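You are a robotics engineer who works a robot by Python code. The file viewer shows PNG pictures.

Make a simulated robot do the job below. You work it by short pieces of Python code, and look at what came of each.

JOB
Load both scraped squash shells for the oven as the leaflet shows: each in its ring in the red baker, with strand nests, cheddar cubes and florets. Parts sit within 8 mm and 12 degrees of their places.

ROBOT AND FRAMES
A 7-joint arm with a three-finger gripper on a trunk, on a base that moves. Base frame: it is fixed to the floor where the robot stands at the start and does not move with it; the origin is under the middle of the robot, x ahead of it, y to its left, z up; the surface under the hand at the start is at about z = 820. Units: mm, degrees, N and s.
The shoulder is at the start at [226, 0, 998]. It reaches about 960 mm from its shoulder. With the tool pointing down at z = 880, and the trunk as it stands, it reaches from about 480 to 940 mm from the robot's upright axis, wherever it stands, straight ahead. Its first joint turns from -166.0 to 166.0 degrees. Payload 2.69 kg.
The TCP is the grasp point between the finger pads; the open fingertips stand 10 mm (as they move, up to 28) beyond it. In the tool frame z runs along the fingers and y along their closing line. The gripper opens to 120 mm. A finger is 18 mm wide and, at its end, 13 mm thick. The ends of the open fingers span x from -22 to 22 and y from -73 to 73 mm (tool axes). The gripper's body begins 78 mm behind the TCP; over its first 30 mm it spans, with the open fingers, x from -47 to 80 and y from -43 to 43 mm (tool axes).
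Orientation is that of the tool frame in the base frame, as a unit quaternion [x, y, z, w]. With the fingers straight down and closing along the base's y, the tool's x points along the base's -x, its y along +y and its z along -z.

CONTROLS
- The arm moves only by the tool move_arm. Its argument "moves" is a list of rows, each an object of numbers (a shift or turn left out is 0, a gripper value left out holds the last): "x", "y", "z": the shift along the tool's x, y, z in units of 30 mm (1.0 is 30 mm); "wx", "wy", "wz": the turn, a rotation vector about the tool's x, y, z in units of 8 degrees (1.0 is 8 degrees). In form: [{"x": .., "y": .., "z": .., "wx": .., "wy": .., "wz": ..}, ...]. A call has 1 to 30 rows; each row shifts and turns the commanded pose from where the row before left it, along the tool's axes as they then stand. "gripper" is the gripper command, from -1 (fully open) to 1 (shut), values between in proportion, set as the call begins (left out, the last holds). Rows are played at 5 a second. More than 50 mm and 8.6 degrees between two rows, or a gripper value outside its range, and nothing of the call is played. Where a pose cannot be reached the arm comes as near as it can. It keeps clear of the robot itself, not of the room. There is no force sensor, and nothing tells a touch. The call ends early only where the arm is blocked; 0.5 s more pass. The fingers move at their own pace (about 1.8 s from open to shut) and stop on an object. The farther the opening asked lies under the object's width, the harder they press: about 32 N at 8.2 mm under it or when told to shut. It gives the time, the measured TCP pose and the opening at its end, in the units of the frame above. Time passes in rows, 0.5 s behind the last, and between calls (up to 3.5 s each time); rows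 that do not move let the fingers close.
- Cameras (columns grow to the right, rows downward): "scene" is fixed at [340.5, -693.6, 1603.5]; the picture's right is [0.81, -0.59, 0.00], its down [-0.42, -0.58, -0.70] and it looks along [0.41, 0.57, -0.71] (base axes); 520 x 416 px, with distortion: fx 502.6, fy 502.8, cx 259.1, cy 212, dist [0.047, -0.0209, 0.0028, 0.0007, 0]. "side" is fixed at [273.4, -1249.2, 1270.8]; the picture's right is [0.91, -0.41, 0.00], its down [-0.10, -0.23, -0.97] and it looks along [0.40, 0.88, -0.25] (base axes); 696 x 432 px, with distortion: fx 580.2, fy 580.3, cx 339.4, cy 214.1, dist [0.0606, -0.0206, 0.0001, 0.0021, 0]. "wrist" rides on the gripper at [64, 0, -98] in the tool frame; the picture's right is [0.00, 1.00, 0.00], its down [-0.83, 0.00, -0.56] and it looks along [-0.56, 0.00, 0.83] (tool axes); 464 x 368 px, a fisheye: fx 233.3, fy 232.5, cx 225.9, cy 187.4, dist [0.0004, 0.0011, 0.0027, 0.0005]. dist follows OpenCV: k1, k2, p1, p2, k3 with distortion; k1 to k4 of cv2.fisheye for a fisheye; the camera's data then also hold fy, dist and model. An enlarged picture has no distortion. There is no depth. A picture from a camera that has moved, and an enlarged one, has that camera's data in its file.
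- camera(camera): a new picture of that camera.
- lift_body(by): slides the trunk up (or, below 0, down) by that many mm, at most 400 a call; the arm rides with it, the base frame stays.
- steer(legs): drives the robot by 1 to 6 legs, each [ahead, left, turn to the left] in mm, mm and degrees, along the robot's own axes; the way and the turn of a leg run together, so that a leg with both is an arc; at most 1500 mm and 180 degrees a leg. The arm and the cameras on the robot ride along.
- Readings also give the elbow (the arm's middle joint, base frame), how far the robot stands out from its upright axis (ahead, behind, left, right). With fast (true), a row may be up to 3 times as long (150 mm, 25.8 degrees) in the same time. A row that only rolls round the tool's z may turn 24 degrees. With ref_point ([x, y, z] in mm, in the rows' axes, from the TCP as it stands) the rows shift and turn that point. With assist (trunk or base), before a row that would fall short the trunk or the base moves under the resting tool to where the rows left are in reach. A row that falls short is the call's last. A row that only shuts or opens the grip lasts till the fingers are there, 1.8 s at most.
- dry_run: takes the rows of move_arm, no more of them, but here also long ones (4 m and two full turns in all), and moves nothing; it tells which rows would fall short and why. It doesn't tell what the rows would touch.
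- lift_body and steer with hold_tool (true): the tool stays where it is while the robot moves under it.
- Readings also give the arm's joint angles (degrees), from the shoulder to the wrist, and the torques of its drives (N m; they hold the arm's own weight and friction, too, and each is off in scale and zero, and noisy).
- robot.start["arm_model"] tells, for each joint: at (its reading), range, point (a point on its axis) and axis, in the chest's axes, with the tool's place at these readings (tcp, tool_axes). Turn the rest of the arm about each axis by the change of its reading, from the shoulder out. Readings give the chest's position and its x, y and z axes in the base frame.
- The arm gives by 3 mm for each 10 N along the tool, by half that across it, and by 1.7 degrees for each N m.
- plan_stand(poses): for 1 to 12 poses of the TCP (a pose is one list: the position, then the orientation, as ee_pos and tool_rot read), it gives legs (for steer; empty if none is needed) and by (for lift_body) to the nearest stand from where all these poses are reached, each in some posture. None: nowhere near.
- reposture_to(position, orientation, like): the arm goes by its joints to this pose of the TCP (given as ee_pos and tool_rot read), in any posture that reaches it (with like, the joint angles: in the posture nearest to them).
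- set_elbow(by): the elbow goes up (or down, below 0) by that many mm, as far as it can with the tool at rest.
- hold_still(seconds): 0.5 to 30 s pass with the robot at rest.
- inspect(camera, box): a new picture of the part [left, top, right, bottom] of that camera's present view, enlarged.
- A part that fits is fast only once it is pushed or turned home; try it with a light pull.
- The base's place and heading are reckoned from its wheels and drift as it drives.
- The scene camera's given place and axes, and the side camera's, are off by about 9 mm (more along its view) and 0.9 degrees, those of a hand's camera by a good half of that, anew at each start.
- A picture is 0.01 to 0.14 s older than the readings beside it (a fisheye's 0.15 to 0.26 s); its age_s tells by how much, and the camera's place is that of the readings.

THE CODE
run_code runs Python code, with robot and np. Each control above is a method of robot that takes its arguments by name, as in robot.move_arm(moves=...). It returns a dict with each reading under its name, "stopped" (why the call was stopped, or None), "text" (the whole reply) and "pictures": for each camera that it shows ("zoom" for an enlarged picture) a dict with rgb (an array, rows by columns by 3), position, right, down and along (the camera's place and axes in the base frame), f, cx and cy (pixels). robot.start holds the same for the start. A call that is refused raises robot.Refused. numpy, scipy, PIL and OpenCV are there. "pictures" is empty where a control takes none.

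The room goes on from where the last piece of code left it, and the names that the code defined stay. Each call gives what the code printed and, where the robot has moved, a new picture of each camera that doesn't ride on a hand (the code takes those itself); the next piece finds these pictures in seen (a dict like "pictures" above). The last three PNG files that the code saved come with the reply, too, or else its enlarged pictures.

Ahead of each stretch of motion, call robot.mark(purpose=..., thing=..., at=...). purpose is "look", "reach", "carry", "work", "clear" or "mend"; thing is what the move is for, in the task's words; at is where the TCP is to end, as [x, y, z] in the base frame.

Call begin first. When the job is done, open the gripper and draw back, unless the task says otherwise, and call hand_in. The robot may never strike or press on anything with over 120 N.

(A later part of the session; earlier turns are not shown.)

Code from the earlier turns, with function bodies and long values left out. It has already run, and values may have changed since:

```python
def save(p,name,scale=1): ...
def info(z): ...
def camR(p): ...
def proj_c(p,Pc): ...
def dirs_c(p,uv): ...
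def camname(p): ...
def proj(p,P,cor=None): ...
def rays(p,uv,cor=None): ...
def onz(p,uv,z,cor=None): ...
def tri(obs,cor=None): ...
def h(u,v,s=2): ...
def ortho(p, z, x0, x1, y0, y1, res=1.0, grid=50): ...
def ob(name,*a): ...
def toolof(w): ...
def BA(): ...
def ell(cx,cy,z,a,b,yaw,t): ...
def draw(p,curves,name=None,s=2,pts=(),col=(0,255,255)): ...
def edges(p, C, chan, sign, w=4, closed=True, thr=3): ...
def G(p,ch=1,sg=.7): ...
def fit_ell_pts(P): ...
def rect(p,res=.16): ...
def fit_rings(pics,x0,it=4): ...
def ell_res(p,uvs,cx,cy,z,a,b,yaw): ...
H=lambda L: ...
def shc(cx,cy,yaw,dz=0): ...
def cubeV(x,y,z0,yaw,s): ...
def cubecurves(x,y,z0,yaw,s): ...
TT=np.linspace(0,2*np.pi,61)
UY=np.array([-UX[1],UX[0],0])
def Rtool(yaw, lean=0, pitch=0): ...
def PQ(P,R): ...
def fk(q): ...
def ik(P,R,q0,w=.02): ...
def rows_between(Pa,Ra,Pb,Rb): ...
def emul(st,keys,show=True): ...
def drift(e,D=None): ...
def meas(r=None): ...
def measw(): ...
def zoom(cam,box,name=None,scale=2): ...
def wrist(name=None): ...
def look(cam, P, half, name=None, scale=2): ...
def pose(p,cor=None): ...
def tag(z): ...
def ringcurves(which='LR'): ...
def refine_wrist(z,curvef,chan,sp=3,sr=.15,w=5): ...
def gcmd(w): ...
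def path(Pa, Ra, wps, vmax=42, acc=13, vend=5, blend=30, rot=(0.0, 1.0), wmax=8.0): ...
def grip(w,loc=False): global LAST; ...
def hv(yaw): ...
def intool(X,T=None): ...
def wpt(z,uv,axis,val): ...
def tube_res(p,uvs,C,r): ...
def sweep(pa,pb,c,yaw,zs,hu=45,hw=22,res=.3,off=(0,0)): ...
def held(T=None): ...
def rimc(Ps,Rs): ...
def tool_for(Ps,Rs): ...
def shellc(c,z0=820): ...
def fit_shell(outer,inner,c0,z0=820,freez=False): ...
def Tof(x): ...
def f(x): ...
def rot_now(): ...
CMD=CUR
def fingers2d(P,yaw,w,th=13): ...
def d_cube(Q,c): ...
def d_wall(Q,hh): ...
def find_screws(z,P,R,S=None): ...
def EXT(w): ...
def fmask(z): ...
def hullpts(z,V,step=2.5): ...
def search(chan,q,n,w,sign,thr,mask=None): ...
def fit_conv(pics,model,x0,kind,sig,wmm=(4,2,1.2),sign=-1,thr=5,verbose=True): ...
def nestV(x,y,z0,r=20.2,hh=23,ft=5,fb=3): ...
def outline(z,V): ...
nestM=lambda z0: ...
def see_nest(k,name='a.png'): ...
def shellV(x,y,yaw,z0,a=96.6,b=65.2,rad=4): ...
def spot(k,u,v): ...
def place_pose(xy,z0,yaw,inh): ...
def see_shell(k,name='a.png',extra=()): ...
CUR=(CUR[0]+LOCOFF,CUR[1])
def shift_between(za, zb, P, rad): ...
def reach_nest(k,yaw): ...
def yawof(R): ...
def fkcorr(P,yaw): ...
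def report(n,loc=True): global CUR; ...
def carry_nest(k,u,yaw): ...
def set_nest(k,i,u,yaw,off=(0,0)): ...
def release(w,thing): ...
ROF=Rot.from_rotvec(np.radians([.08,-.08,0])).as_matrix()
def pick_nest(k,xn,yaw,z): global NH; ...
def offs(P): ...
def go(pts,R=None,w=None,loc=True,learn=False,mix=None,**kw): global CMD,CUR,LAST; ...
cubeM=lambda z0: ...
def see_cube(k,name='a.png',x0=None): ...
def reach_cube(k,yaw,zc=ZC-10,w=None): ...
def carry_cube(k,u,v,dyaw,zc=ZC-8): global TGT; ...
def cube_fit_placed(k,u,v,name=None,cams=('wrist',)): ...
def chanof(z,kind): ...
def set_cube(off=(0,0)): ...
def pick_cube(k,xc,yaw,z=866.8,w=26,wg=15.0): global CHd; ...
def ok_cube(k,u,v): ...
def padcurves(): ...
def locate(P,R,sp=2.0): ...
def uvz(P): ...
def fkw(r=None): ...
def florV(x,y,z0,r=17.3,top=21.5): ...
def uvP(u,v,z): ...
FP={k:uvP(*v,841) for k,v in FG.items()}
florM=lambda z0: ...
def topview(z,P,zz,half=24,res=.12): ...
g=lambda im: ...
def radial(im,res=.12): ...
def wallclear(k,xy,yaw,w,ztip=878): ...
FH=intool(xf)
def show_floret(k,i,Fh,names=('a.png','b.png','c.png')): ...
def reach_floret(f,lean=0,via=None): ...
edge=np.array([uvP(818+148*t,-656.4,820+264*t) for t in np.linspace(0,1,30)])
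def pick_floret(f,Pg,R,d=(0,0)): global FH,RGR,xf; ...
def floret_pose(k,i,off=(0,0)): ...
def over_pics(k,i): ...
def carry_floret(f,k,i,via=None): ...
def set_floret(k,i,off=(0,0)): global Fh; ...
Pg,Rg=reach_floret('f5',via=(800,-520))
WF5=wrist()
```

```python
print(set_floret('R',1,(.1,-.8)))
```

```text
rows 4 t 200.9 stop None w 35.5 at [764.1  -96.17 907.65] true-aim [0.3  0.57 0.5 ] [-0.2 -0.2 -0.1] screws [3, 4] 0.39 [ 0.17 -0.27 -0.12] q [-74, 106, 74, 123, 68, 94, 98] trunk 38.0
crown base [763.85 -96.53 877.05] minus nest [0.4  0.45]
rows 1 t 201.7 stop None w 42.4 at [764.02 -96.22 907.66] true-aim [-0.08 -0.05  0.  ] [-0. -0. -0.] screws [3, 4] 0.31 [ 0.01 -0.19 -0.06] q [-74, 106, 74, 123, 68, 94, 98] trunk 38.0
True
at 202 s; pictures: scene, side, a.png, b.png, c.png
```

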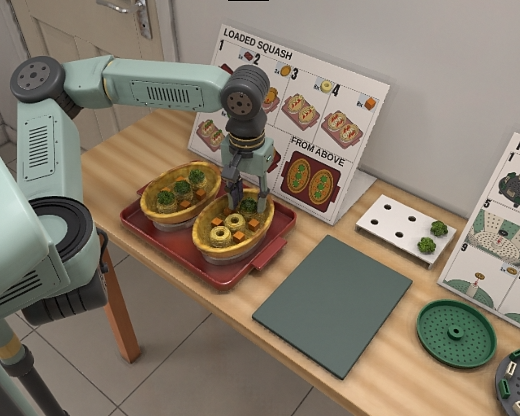

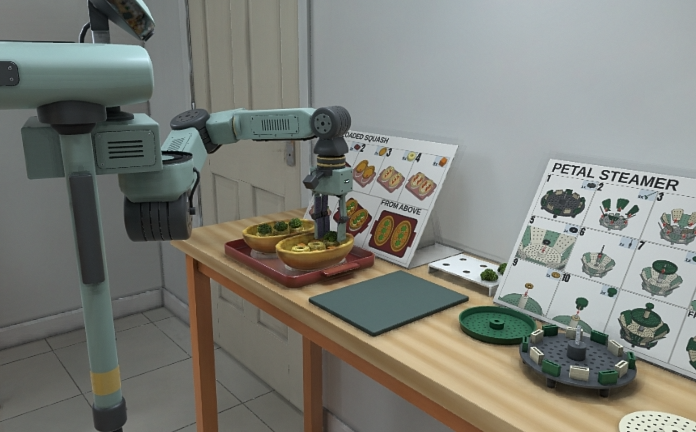

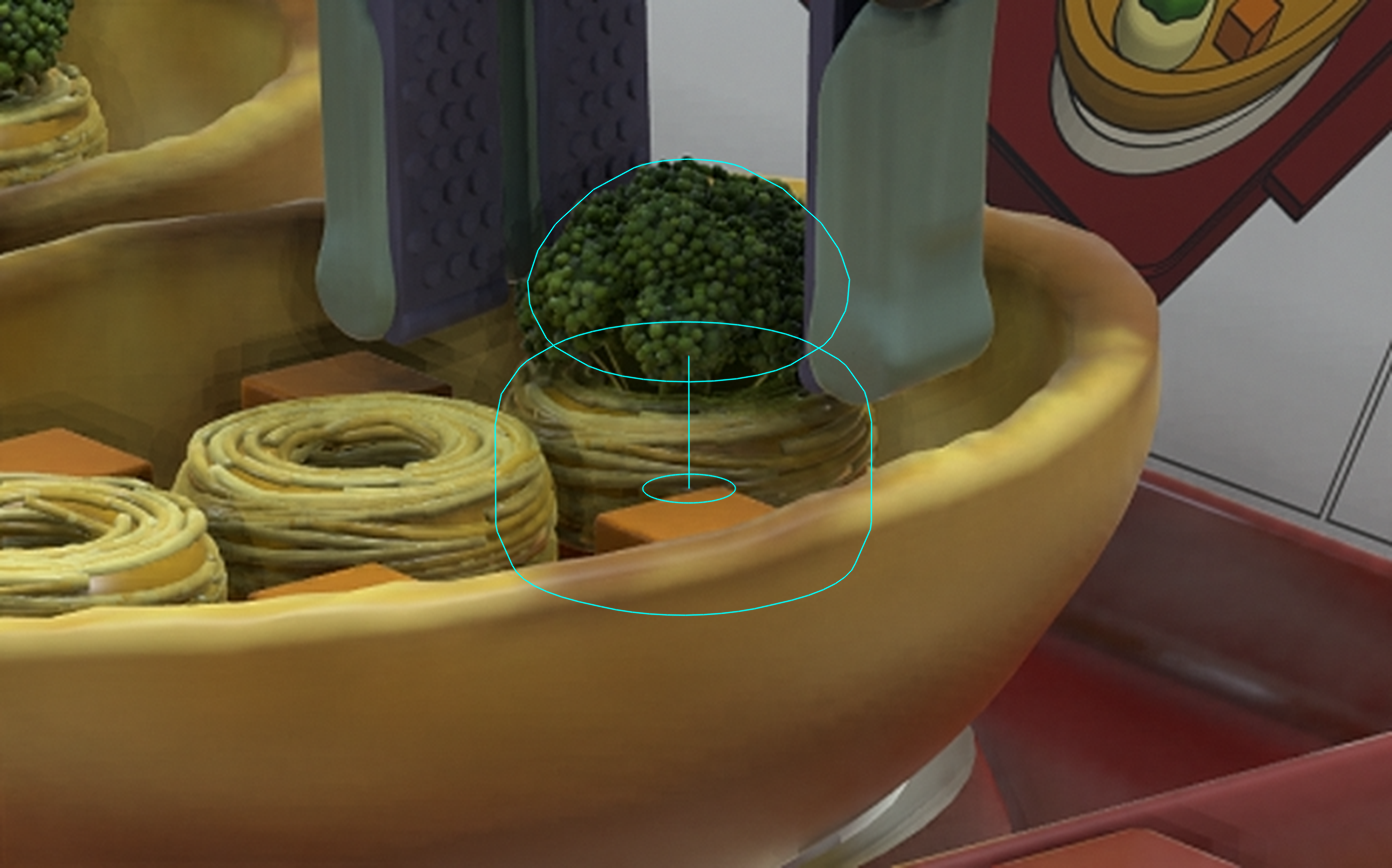

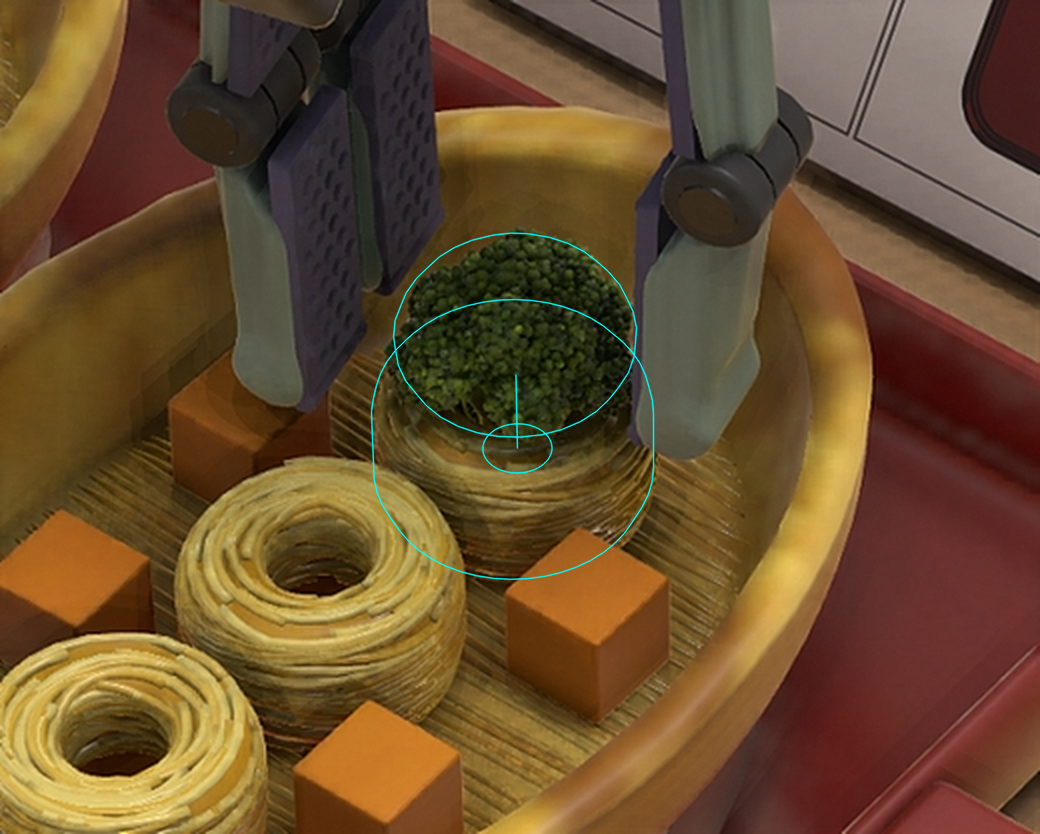

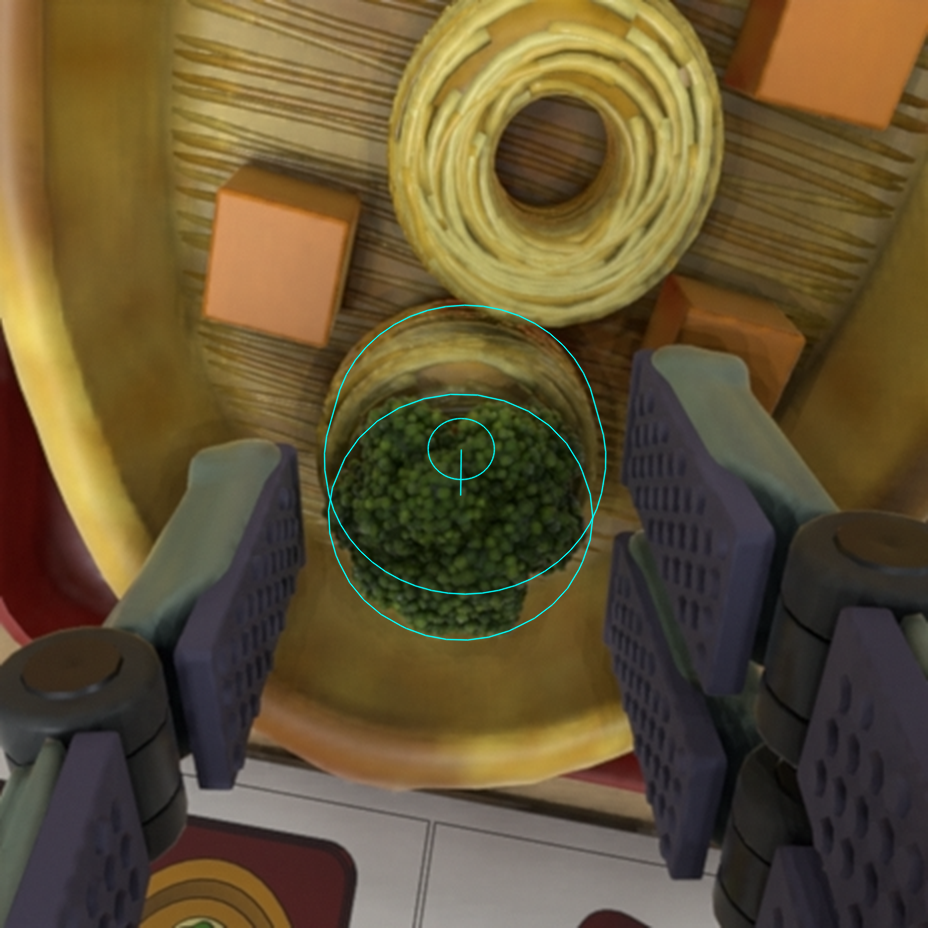

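```python
def reach_floret(f,lean=0,via=None):
    R=Rtool(15,lean); Pg=FP[f]-R[:,2]*(30.2+lean*.3)
    robot.mark(purpose='reach',thing='floret',at=Pg.round(0).tolist())
    go([[*CUR[0][:2],950],uvP(*via,948),Pg-R[:,2]*66+3*UY,Pg-R[:,2]*27],R,blend=[20,70,30],rot=(.12,.65))
    z=look('wrist',[*FP[f][:2],850],48); x=fit_conv([z],florM(841),[*FP[f][:2],0],'green',[3,3,1]); print('  seen off by (u,v)',uvz(x[:2]-FP[f][:2])[:2])
    draw(z,[outline(z,florV(*FP[f])),np.array([uvP(842,-633,841),uvP(842,-466,841),uvP(953,-466,841),uvP(953,-633,841),uvP(842,-633,841)])]+[ell(*FP[q],7.85,7.85,0,TT) for q in ('f2','f5')],'a.png')
    draw(wrist(),[edge],'b.png')
    return Pg,R
Pg,Rg=reach_floret('f3',2.5,(790,-545))
z=look('scene',uvP(880,-630,960),150,'c.png')
```

```text
rows 13 t 204.7 stop None w 42.4 at [ 994.35 -361.41  898.56] true-aim [ 0.17 -0.43 -0.33] [-0.  -0.  -0.1] screws [0, 4] 0.26 [-0.14  0.05  0.21] q [-14, 105, 90, 63, 76, 94, 115] trunk 38.0
  fit [ 995.29 -362.75   -0.81] n [122] med 0.36
  seen off by (u,v) [0.61 0.54]
at 205 s; pictures: scene, side, a.png, b.png, c.png
```

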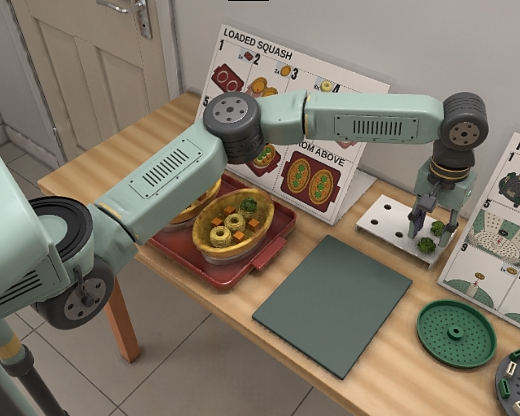

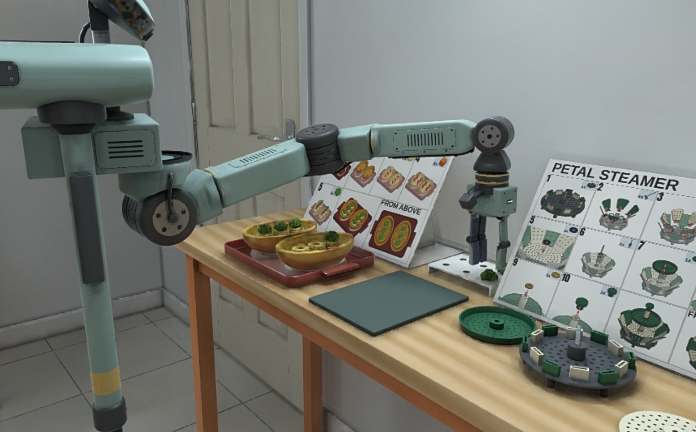

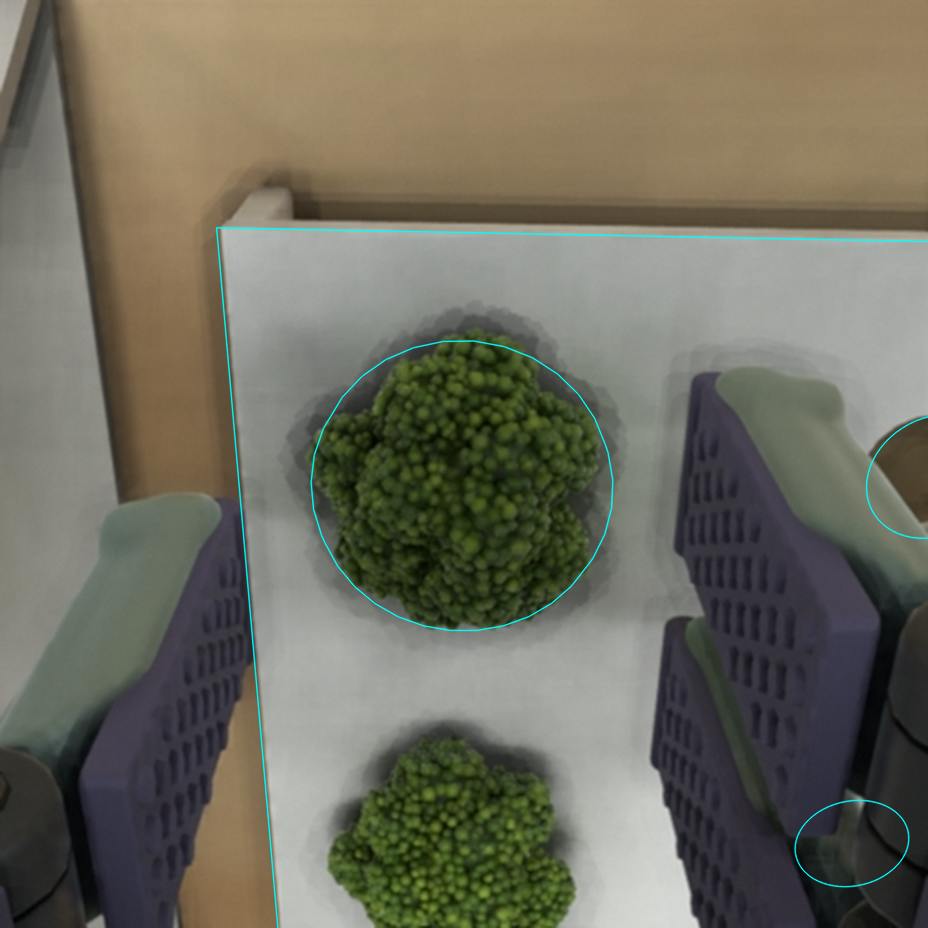

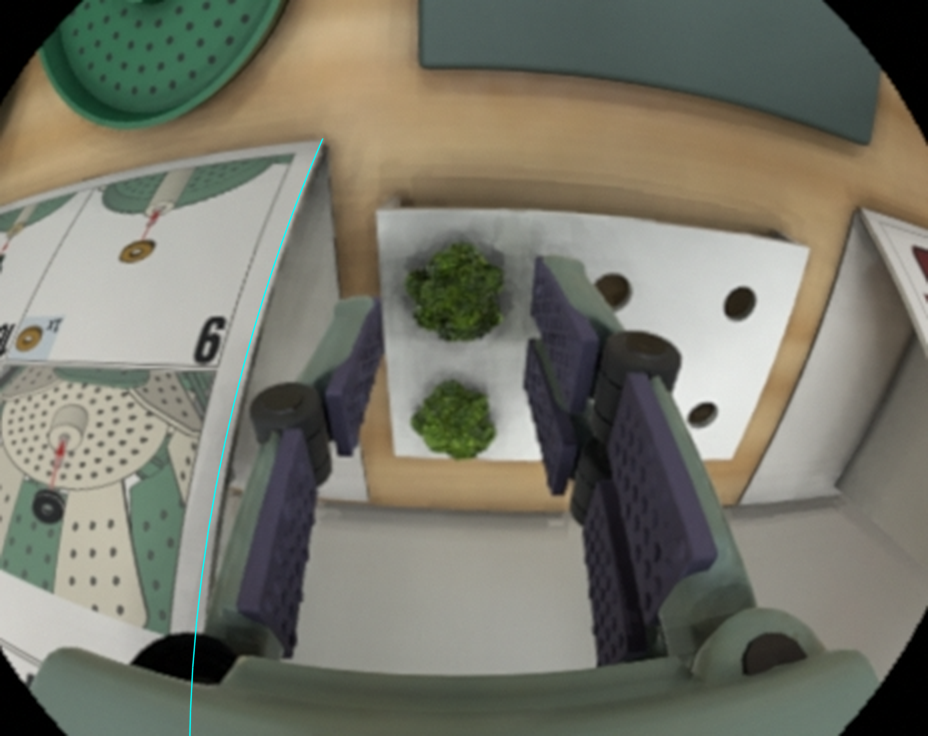

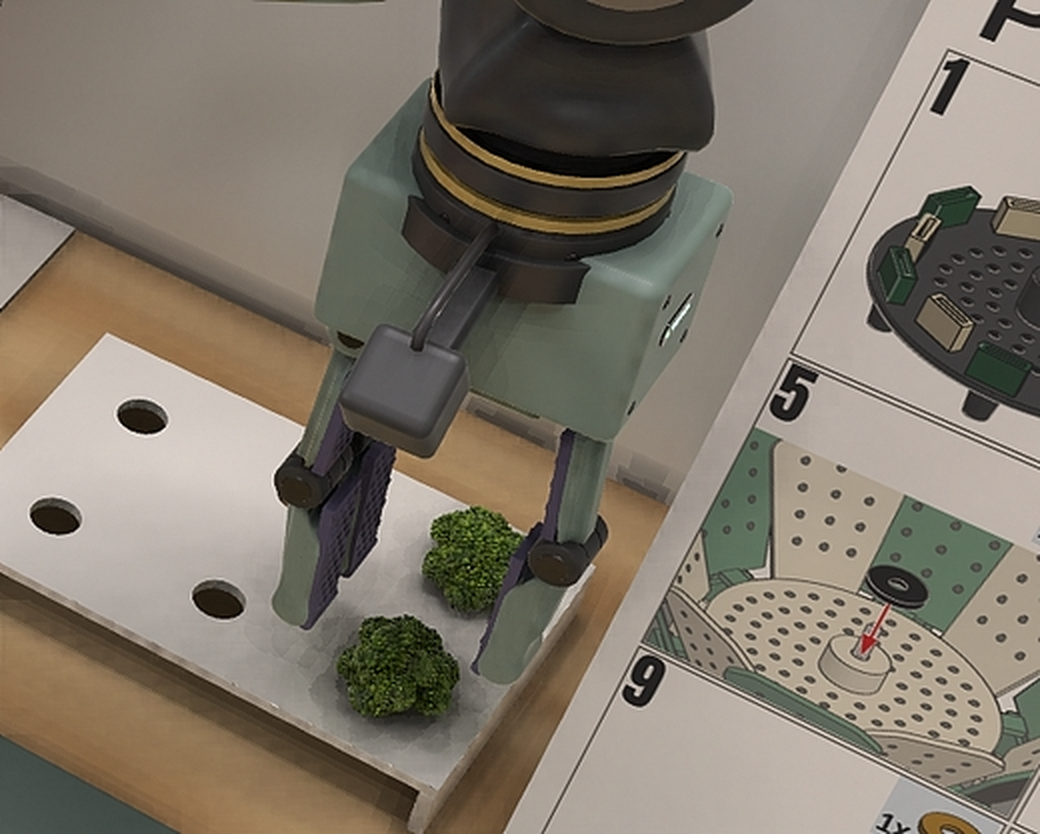

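```python
pick_floret('f3',Pg,Rg,(.2,0))
```

```text
rows 4 t 205.7 stop None w 42.4 at [ 994.41 -361.5   872.6 ] true-aim [-0.27  0.57  0.58] [ 0.  -0.1 -0.1] screws [0, 4] 0.25 [-0.26  0.09  0.76] q [-15, 103, 91, 65, 77, 92, 114] trunk 38.0
rows 1 t 206.5 stop None w 35.8 at [ 994.39 -361.5   872.52] true-aim [-0.02  0.   -0.08] [0. 0. 0.] screws [0, 4] 0.25 [-0.28  0.1   0.68] q [-15, 103, 91, 65, 77, 92, 114] trunk 38.0
crown base in tool [-0.08 -0.24 31.58]
at 207 s; pictures: scene, side, a.png, b.png
```

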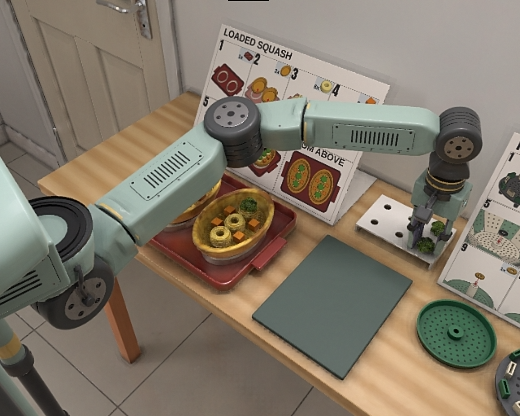

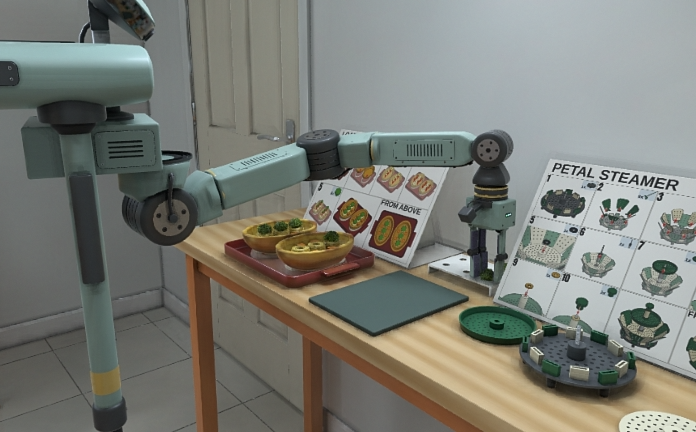

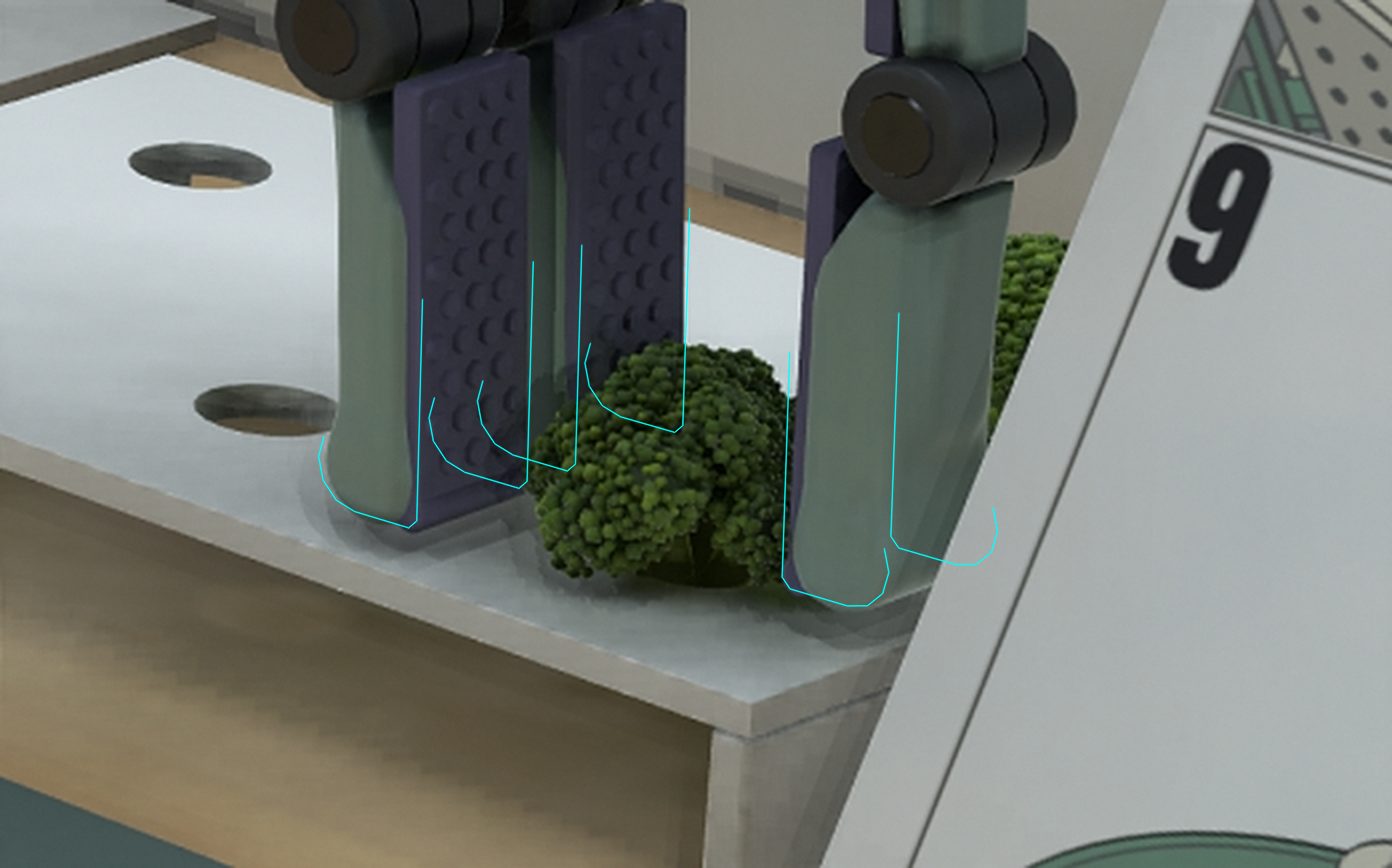

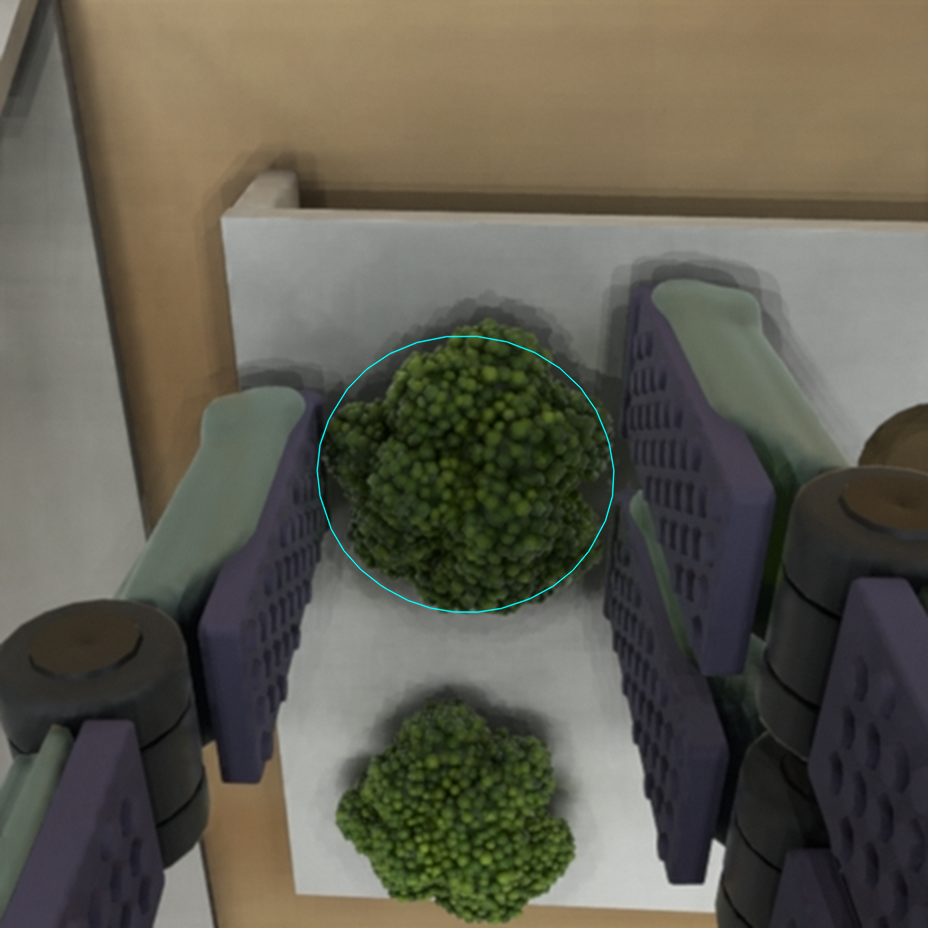

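```python
FH[2]=31.4; carry_floret('f3','R',-1,via=(790,-530))
```

```text
rows 15 t 210.0 stop None w 35.8 at [ 681.37 -117.61  932.81] true-aim [ 1.45 -0.68 -0.95] [ 0.   0.  -0.4] screws [4, 4] 0.17 [ 0.13  0.3  -0.05] q [-80, 103, 62, 135, 60, 97, 120] trunk 38.0
crown base [ 681.46 -119.22  901.45] minus nest [ 1.43 -0.68]
at 210 s; pictures: scene, side, a.png, b.png, c.png
```

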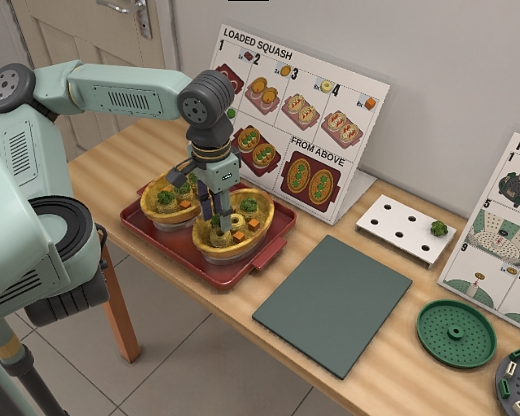

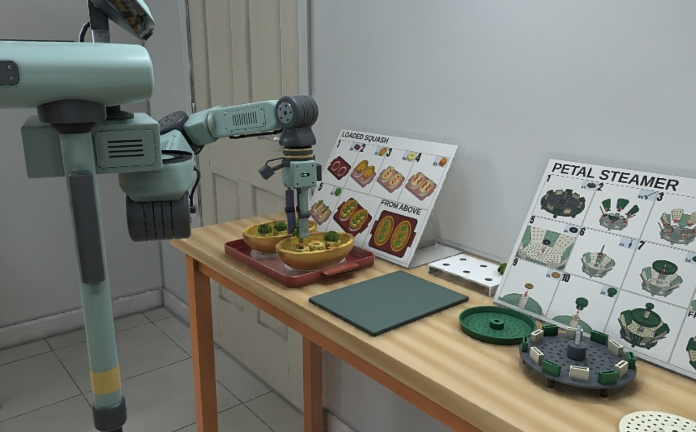

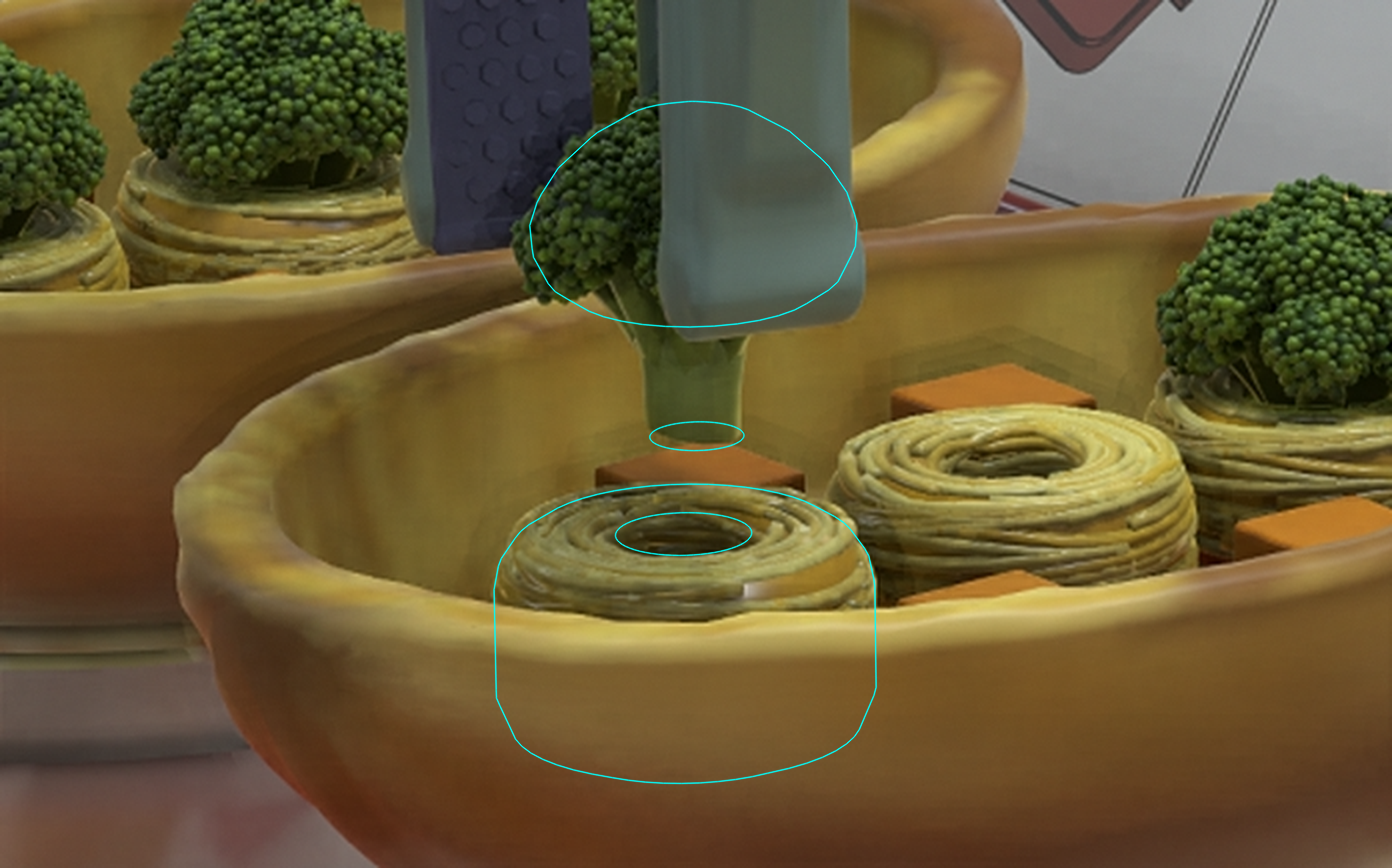

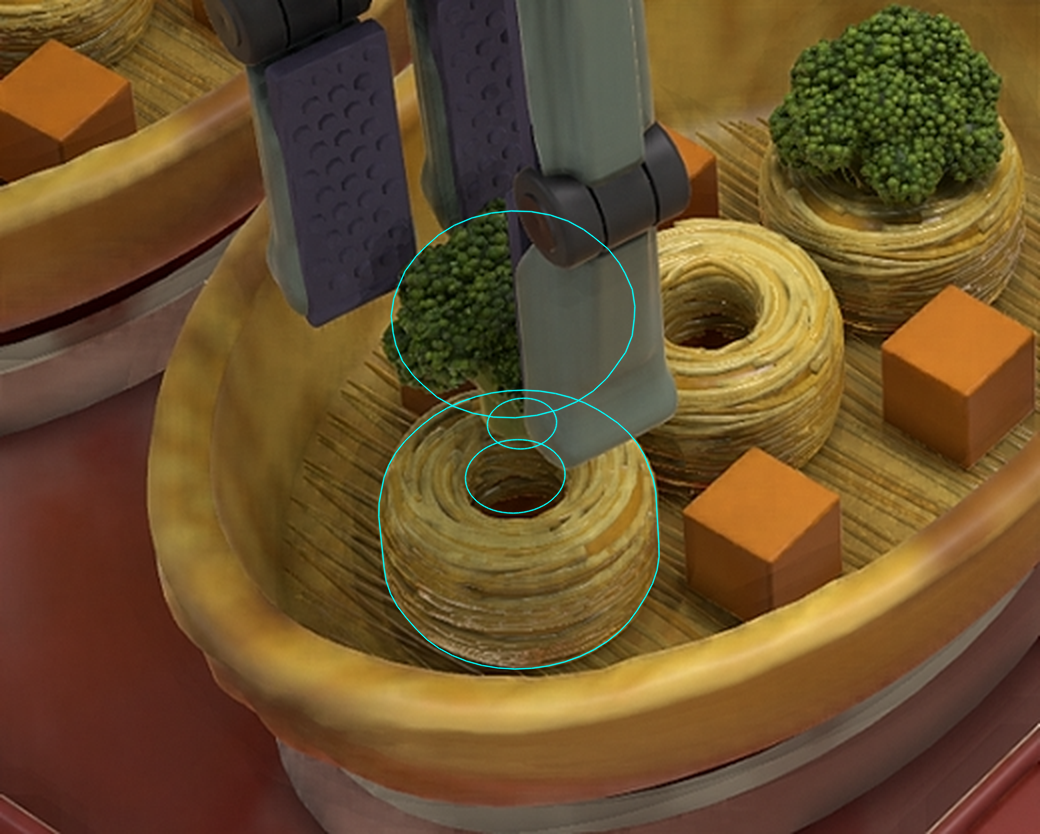

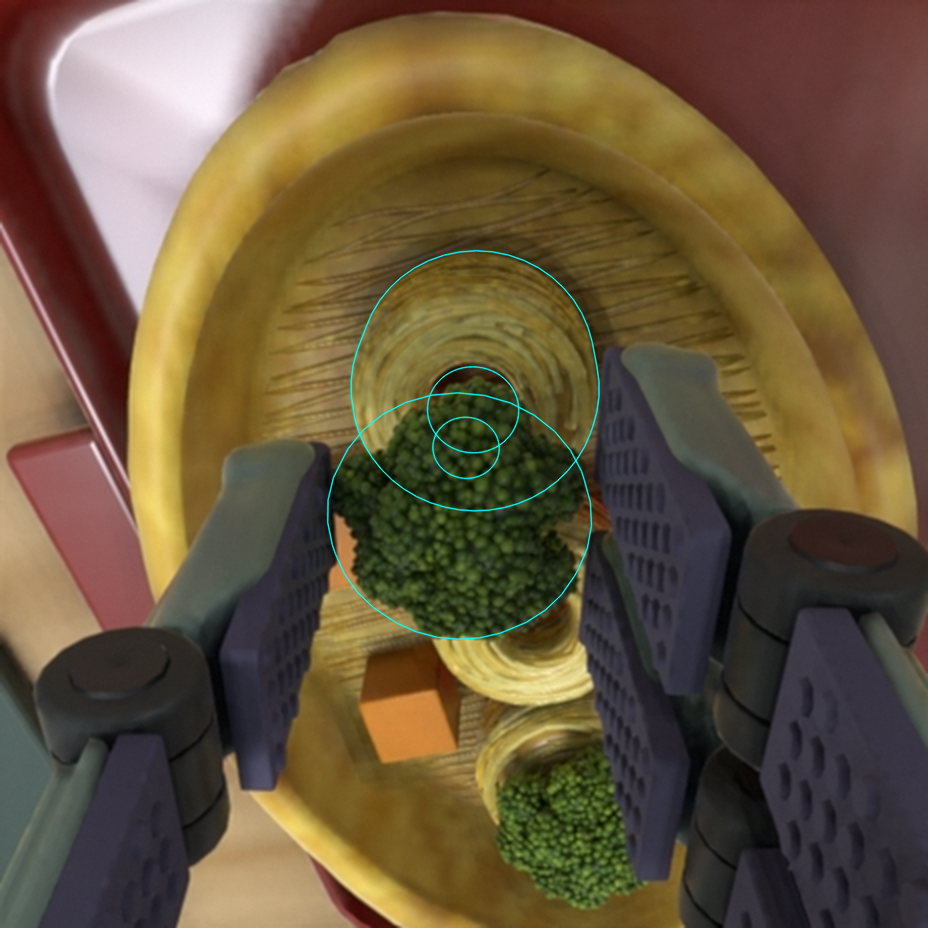

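```python
ZN=876.1
print(set_floret('R',-1,(0,0)))
```

```text
rows 4 t 211.2 stop None w 35.8 at [ 679.38 -116.03  908.28] true-aim [-0.54  0.9   0.67] [ 0.   0.1 -0.2] screws [4, 4] 0.19 [-0.16  0.3  -0.07] q [-80, 101, 66, 137, 63, 95, 120] trunk 38.0
crown base [ 679.43 -117.62  876.92] minus nest [-0.6   0.92]
rows 1 t 211.8 stop None w 42.6 at [ 679.51 -115.96  908.13] true-aim [ 0.13  0.07 -0.15] [ 0.1 -0.   0. ] screws [4, 4] 0.22 [-0.34  0.09 -0.09] q [-80, 101, 66, 137, 63, 95, 120] trunk 38.0
True
at 212 s; pictures: scene, side, a.png, b.png, c.png
```

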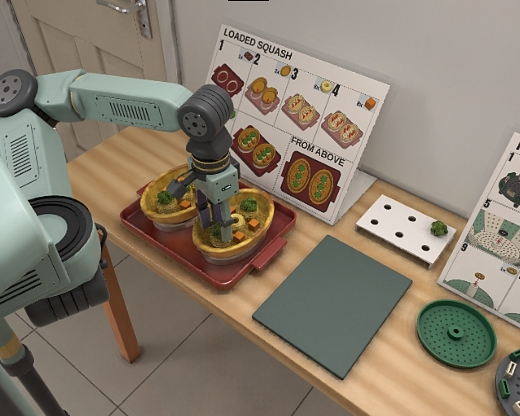

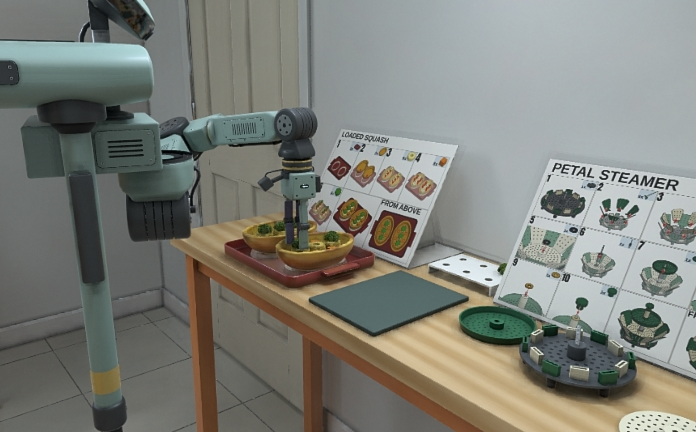

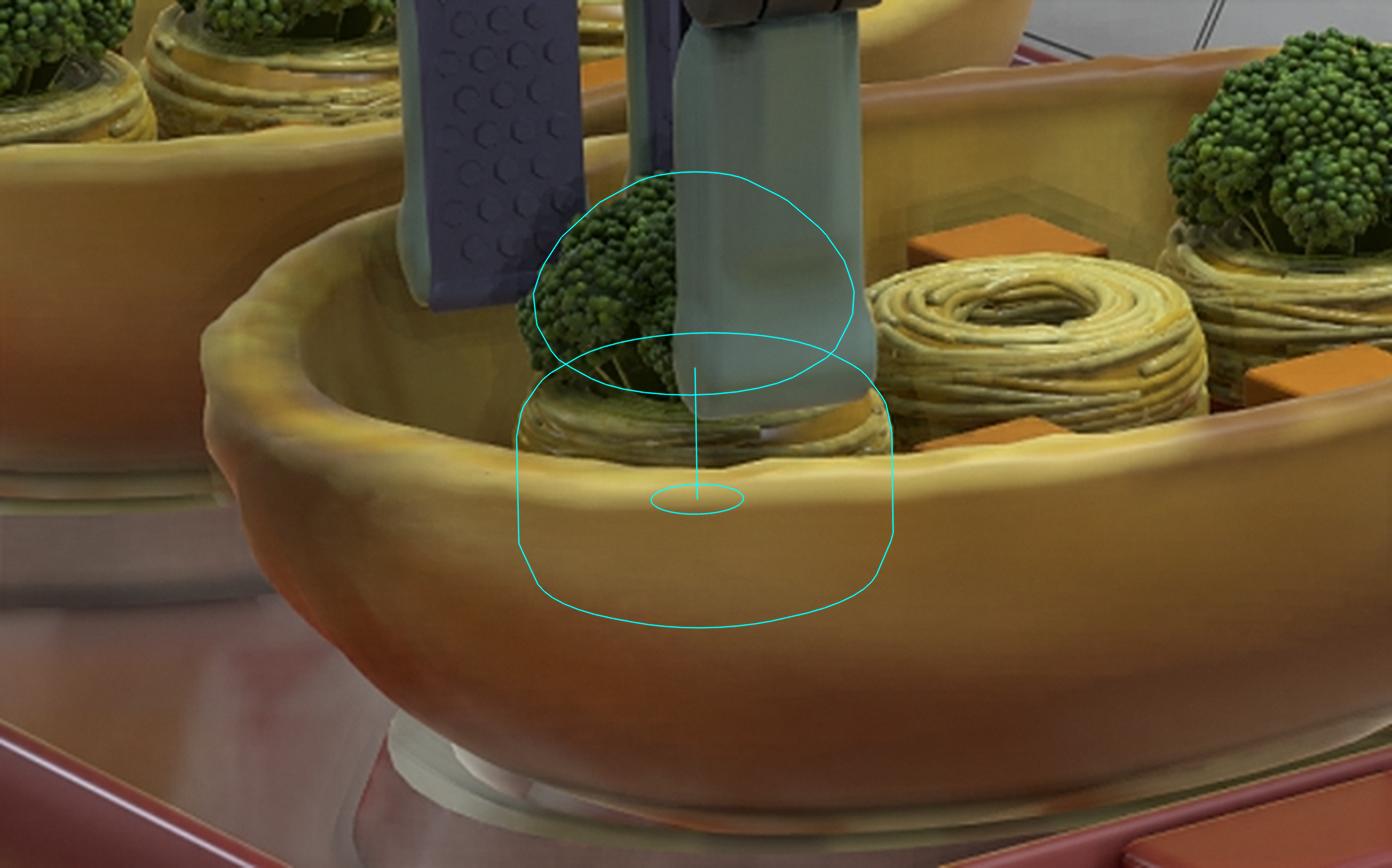

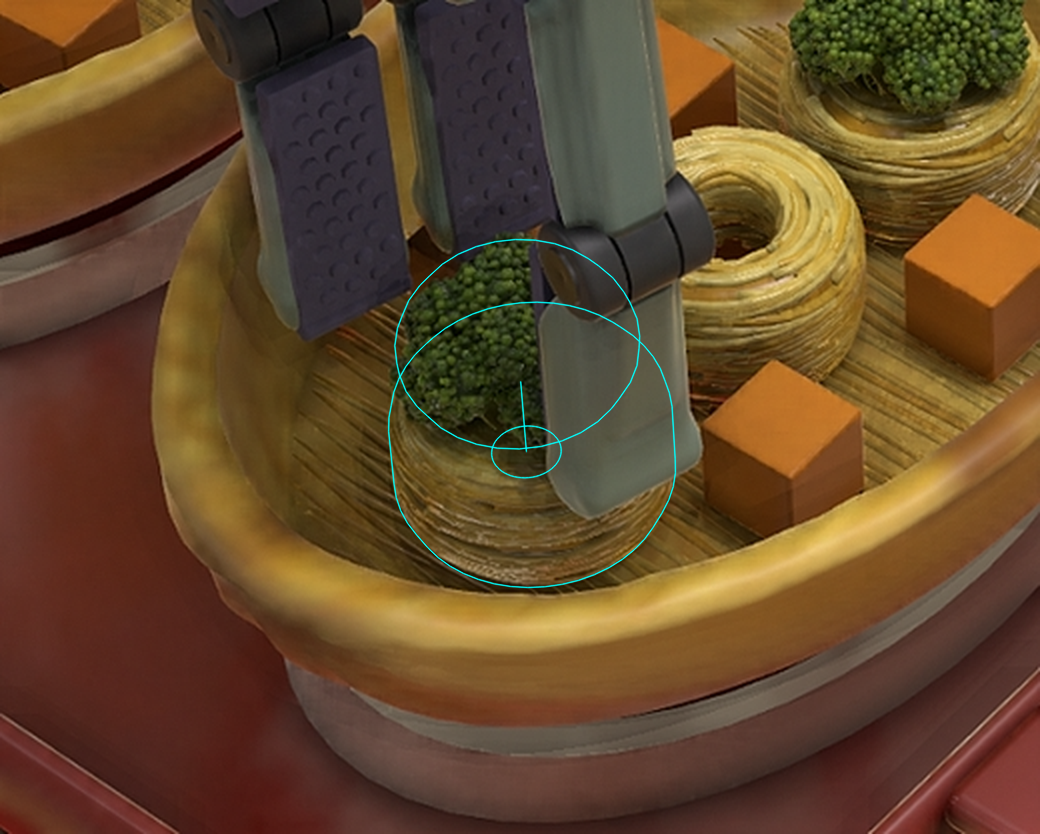

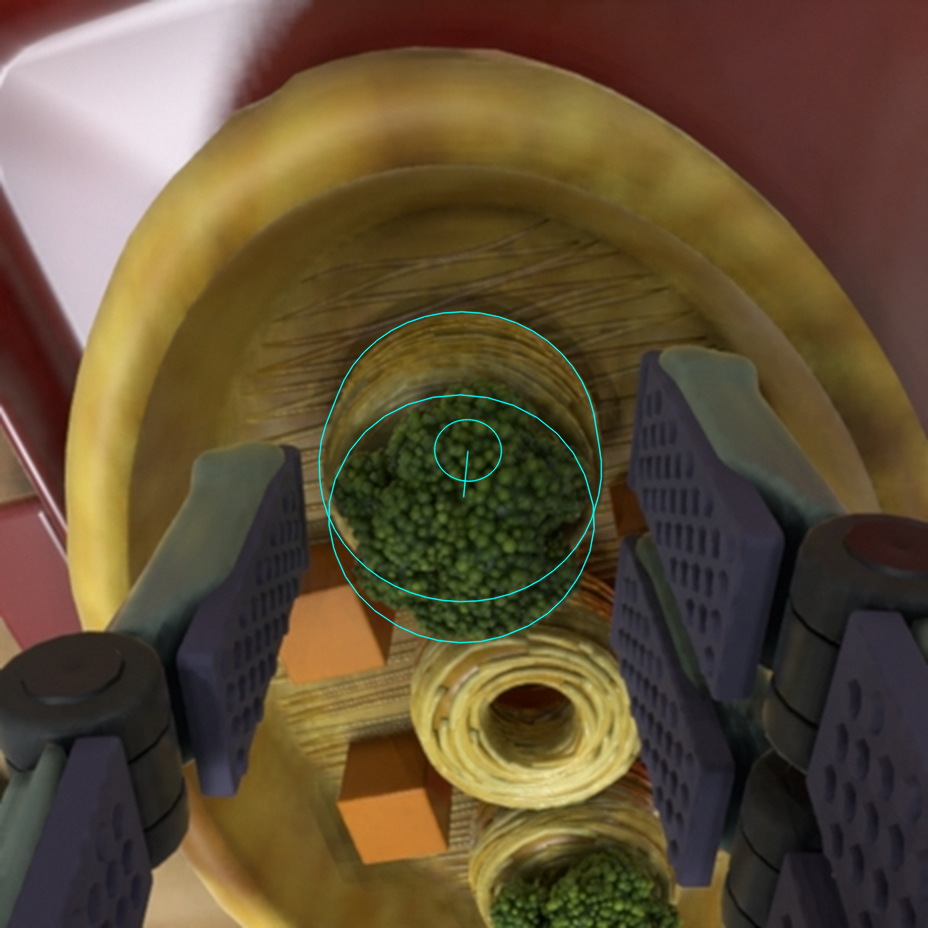

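```python
def dry(pts,R,**kw):
    Pa,Ra=CMD; e=CUR[0]-CMD[0]; pts=[np.array(p,float) for p in pts]
    ps=path(Pa,Ra,([p-(e if i==0 else offs(p)) for i,p in enumerate(pts)],ROF.T@R),**kw); rows=[]
    for P,Rr in ps: rows.append(rows_between(Pa,Ra,P,Rr)); Pa,Ra=P,Rr
    print(len(rows),robot.dry_run(moves=rows)['text'])
R=Rtool(15,2.5); Pg=FP['f6']-R[:,2]*30.95
dry([[*CUR[0][:2],950],uvP(800,-550,948),Pg-R[:,2]*66+3*UY,Pg-R[:,2]*27],R,blend=[20,70,30],rot=(.12,.65))
dry([[*CUR[0][:2],950],uvP(800,-550,948),Pg-R[:,2]*66+3*UY,Pg,Pg-R[:,2]*70],R,blend=[20,70,30,0],rot=(.12,.55))
```

```text
16 every row is in reach
18 every row is in reach
at 212 s; pictures: scene, side
```

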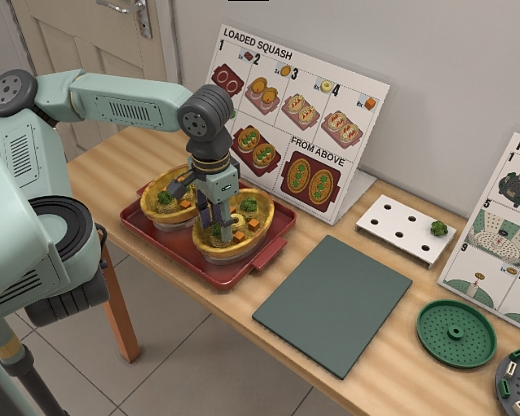

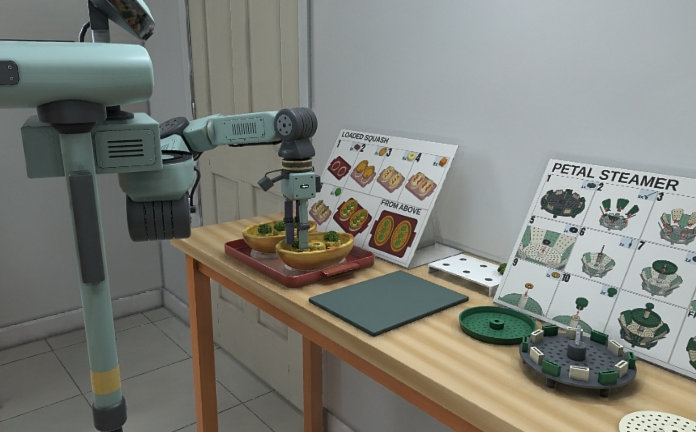

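```python
Pg,Rg=reach_floret('f6',2.5,(800,-550))
z=look('scene',uvP(920,-630,1000),170,'c.png')
```

```text
rows 16 t 215.5 stop None w 42.6 at [1047.52 -347.24  898.46] true-aim [-0.52 -0.48 -0.43] [ 0.   0.1 -0.1] screws [0, 3] 0.18 [-0.64  0.22  0.47] q [-6, 104, 95, 42, 75, 95, 128] trunk 38.0
  fit [1048.72 -348.75   -0.48] n [120] med 0.39
  seen off by (u,v) [0.14 0.43]
at 215 s; pictures: scene, side, a.png, b.png, c.png
```

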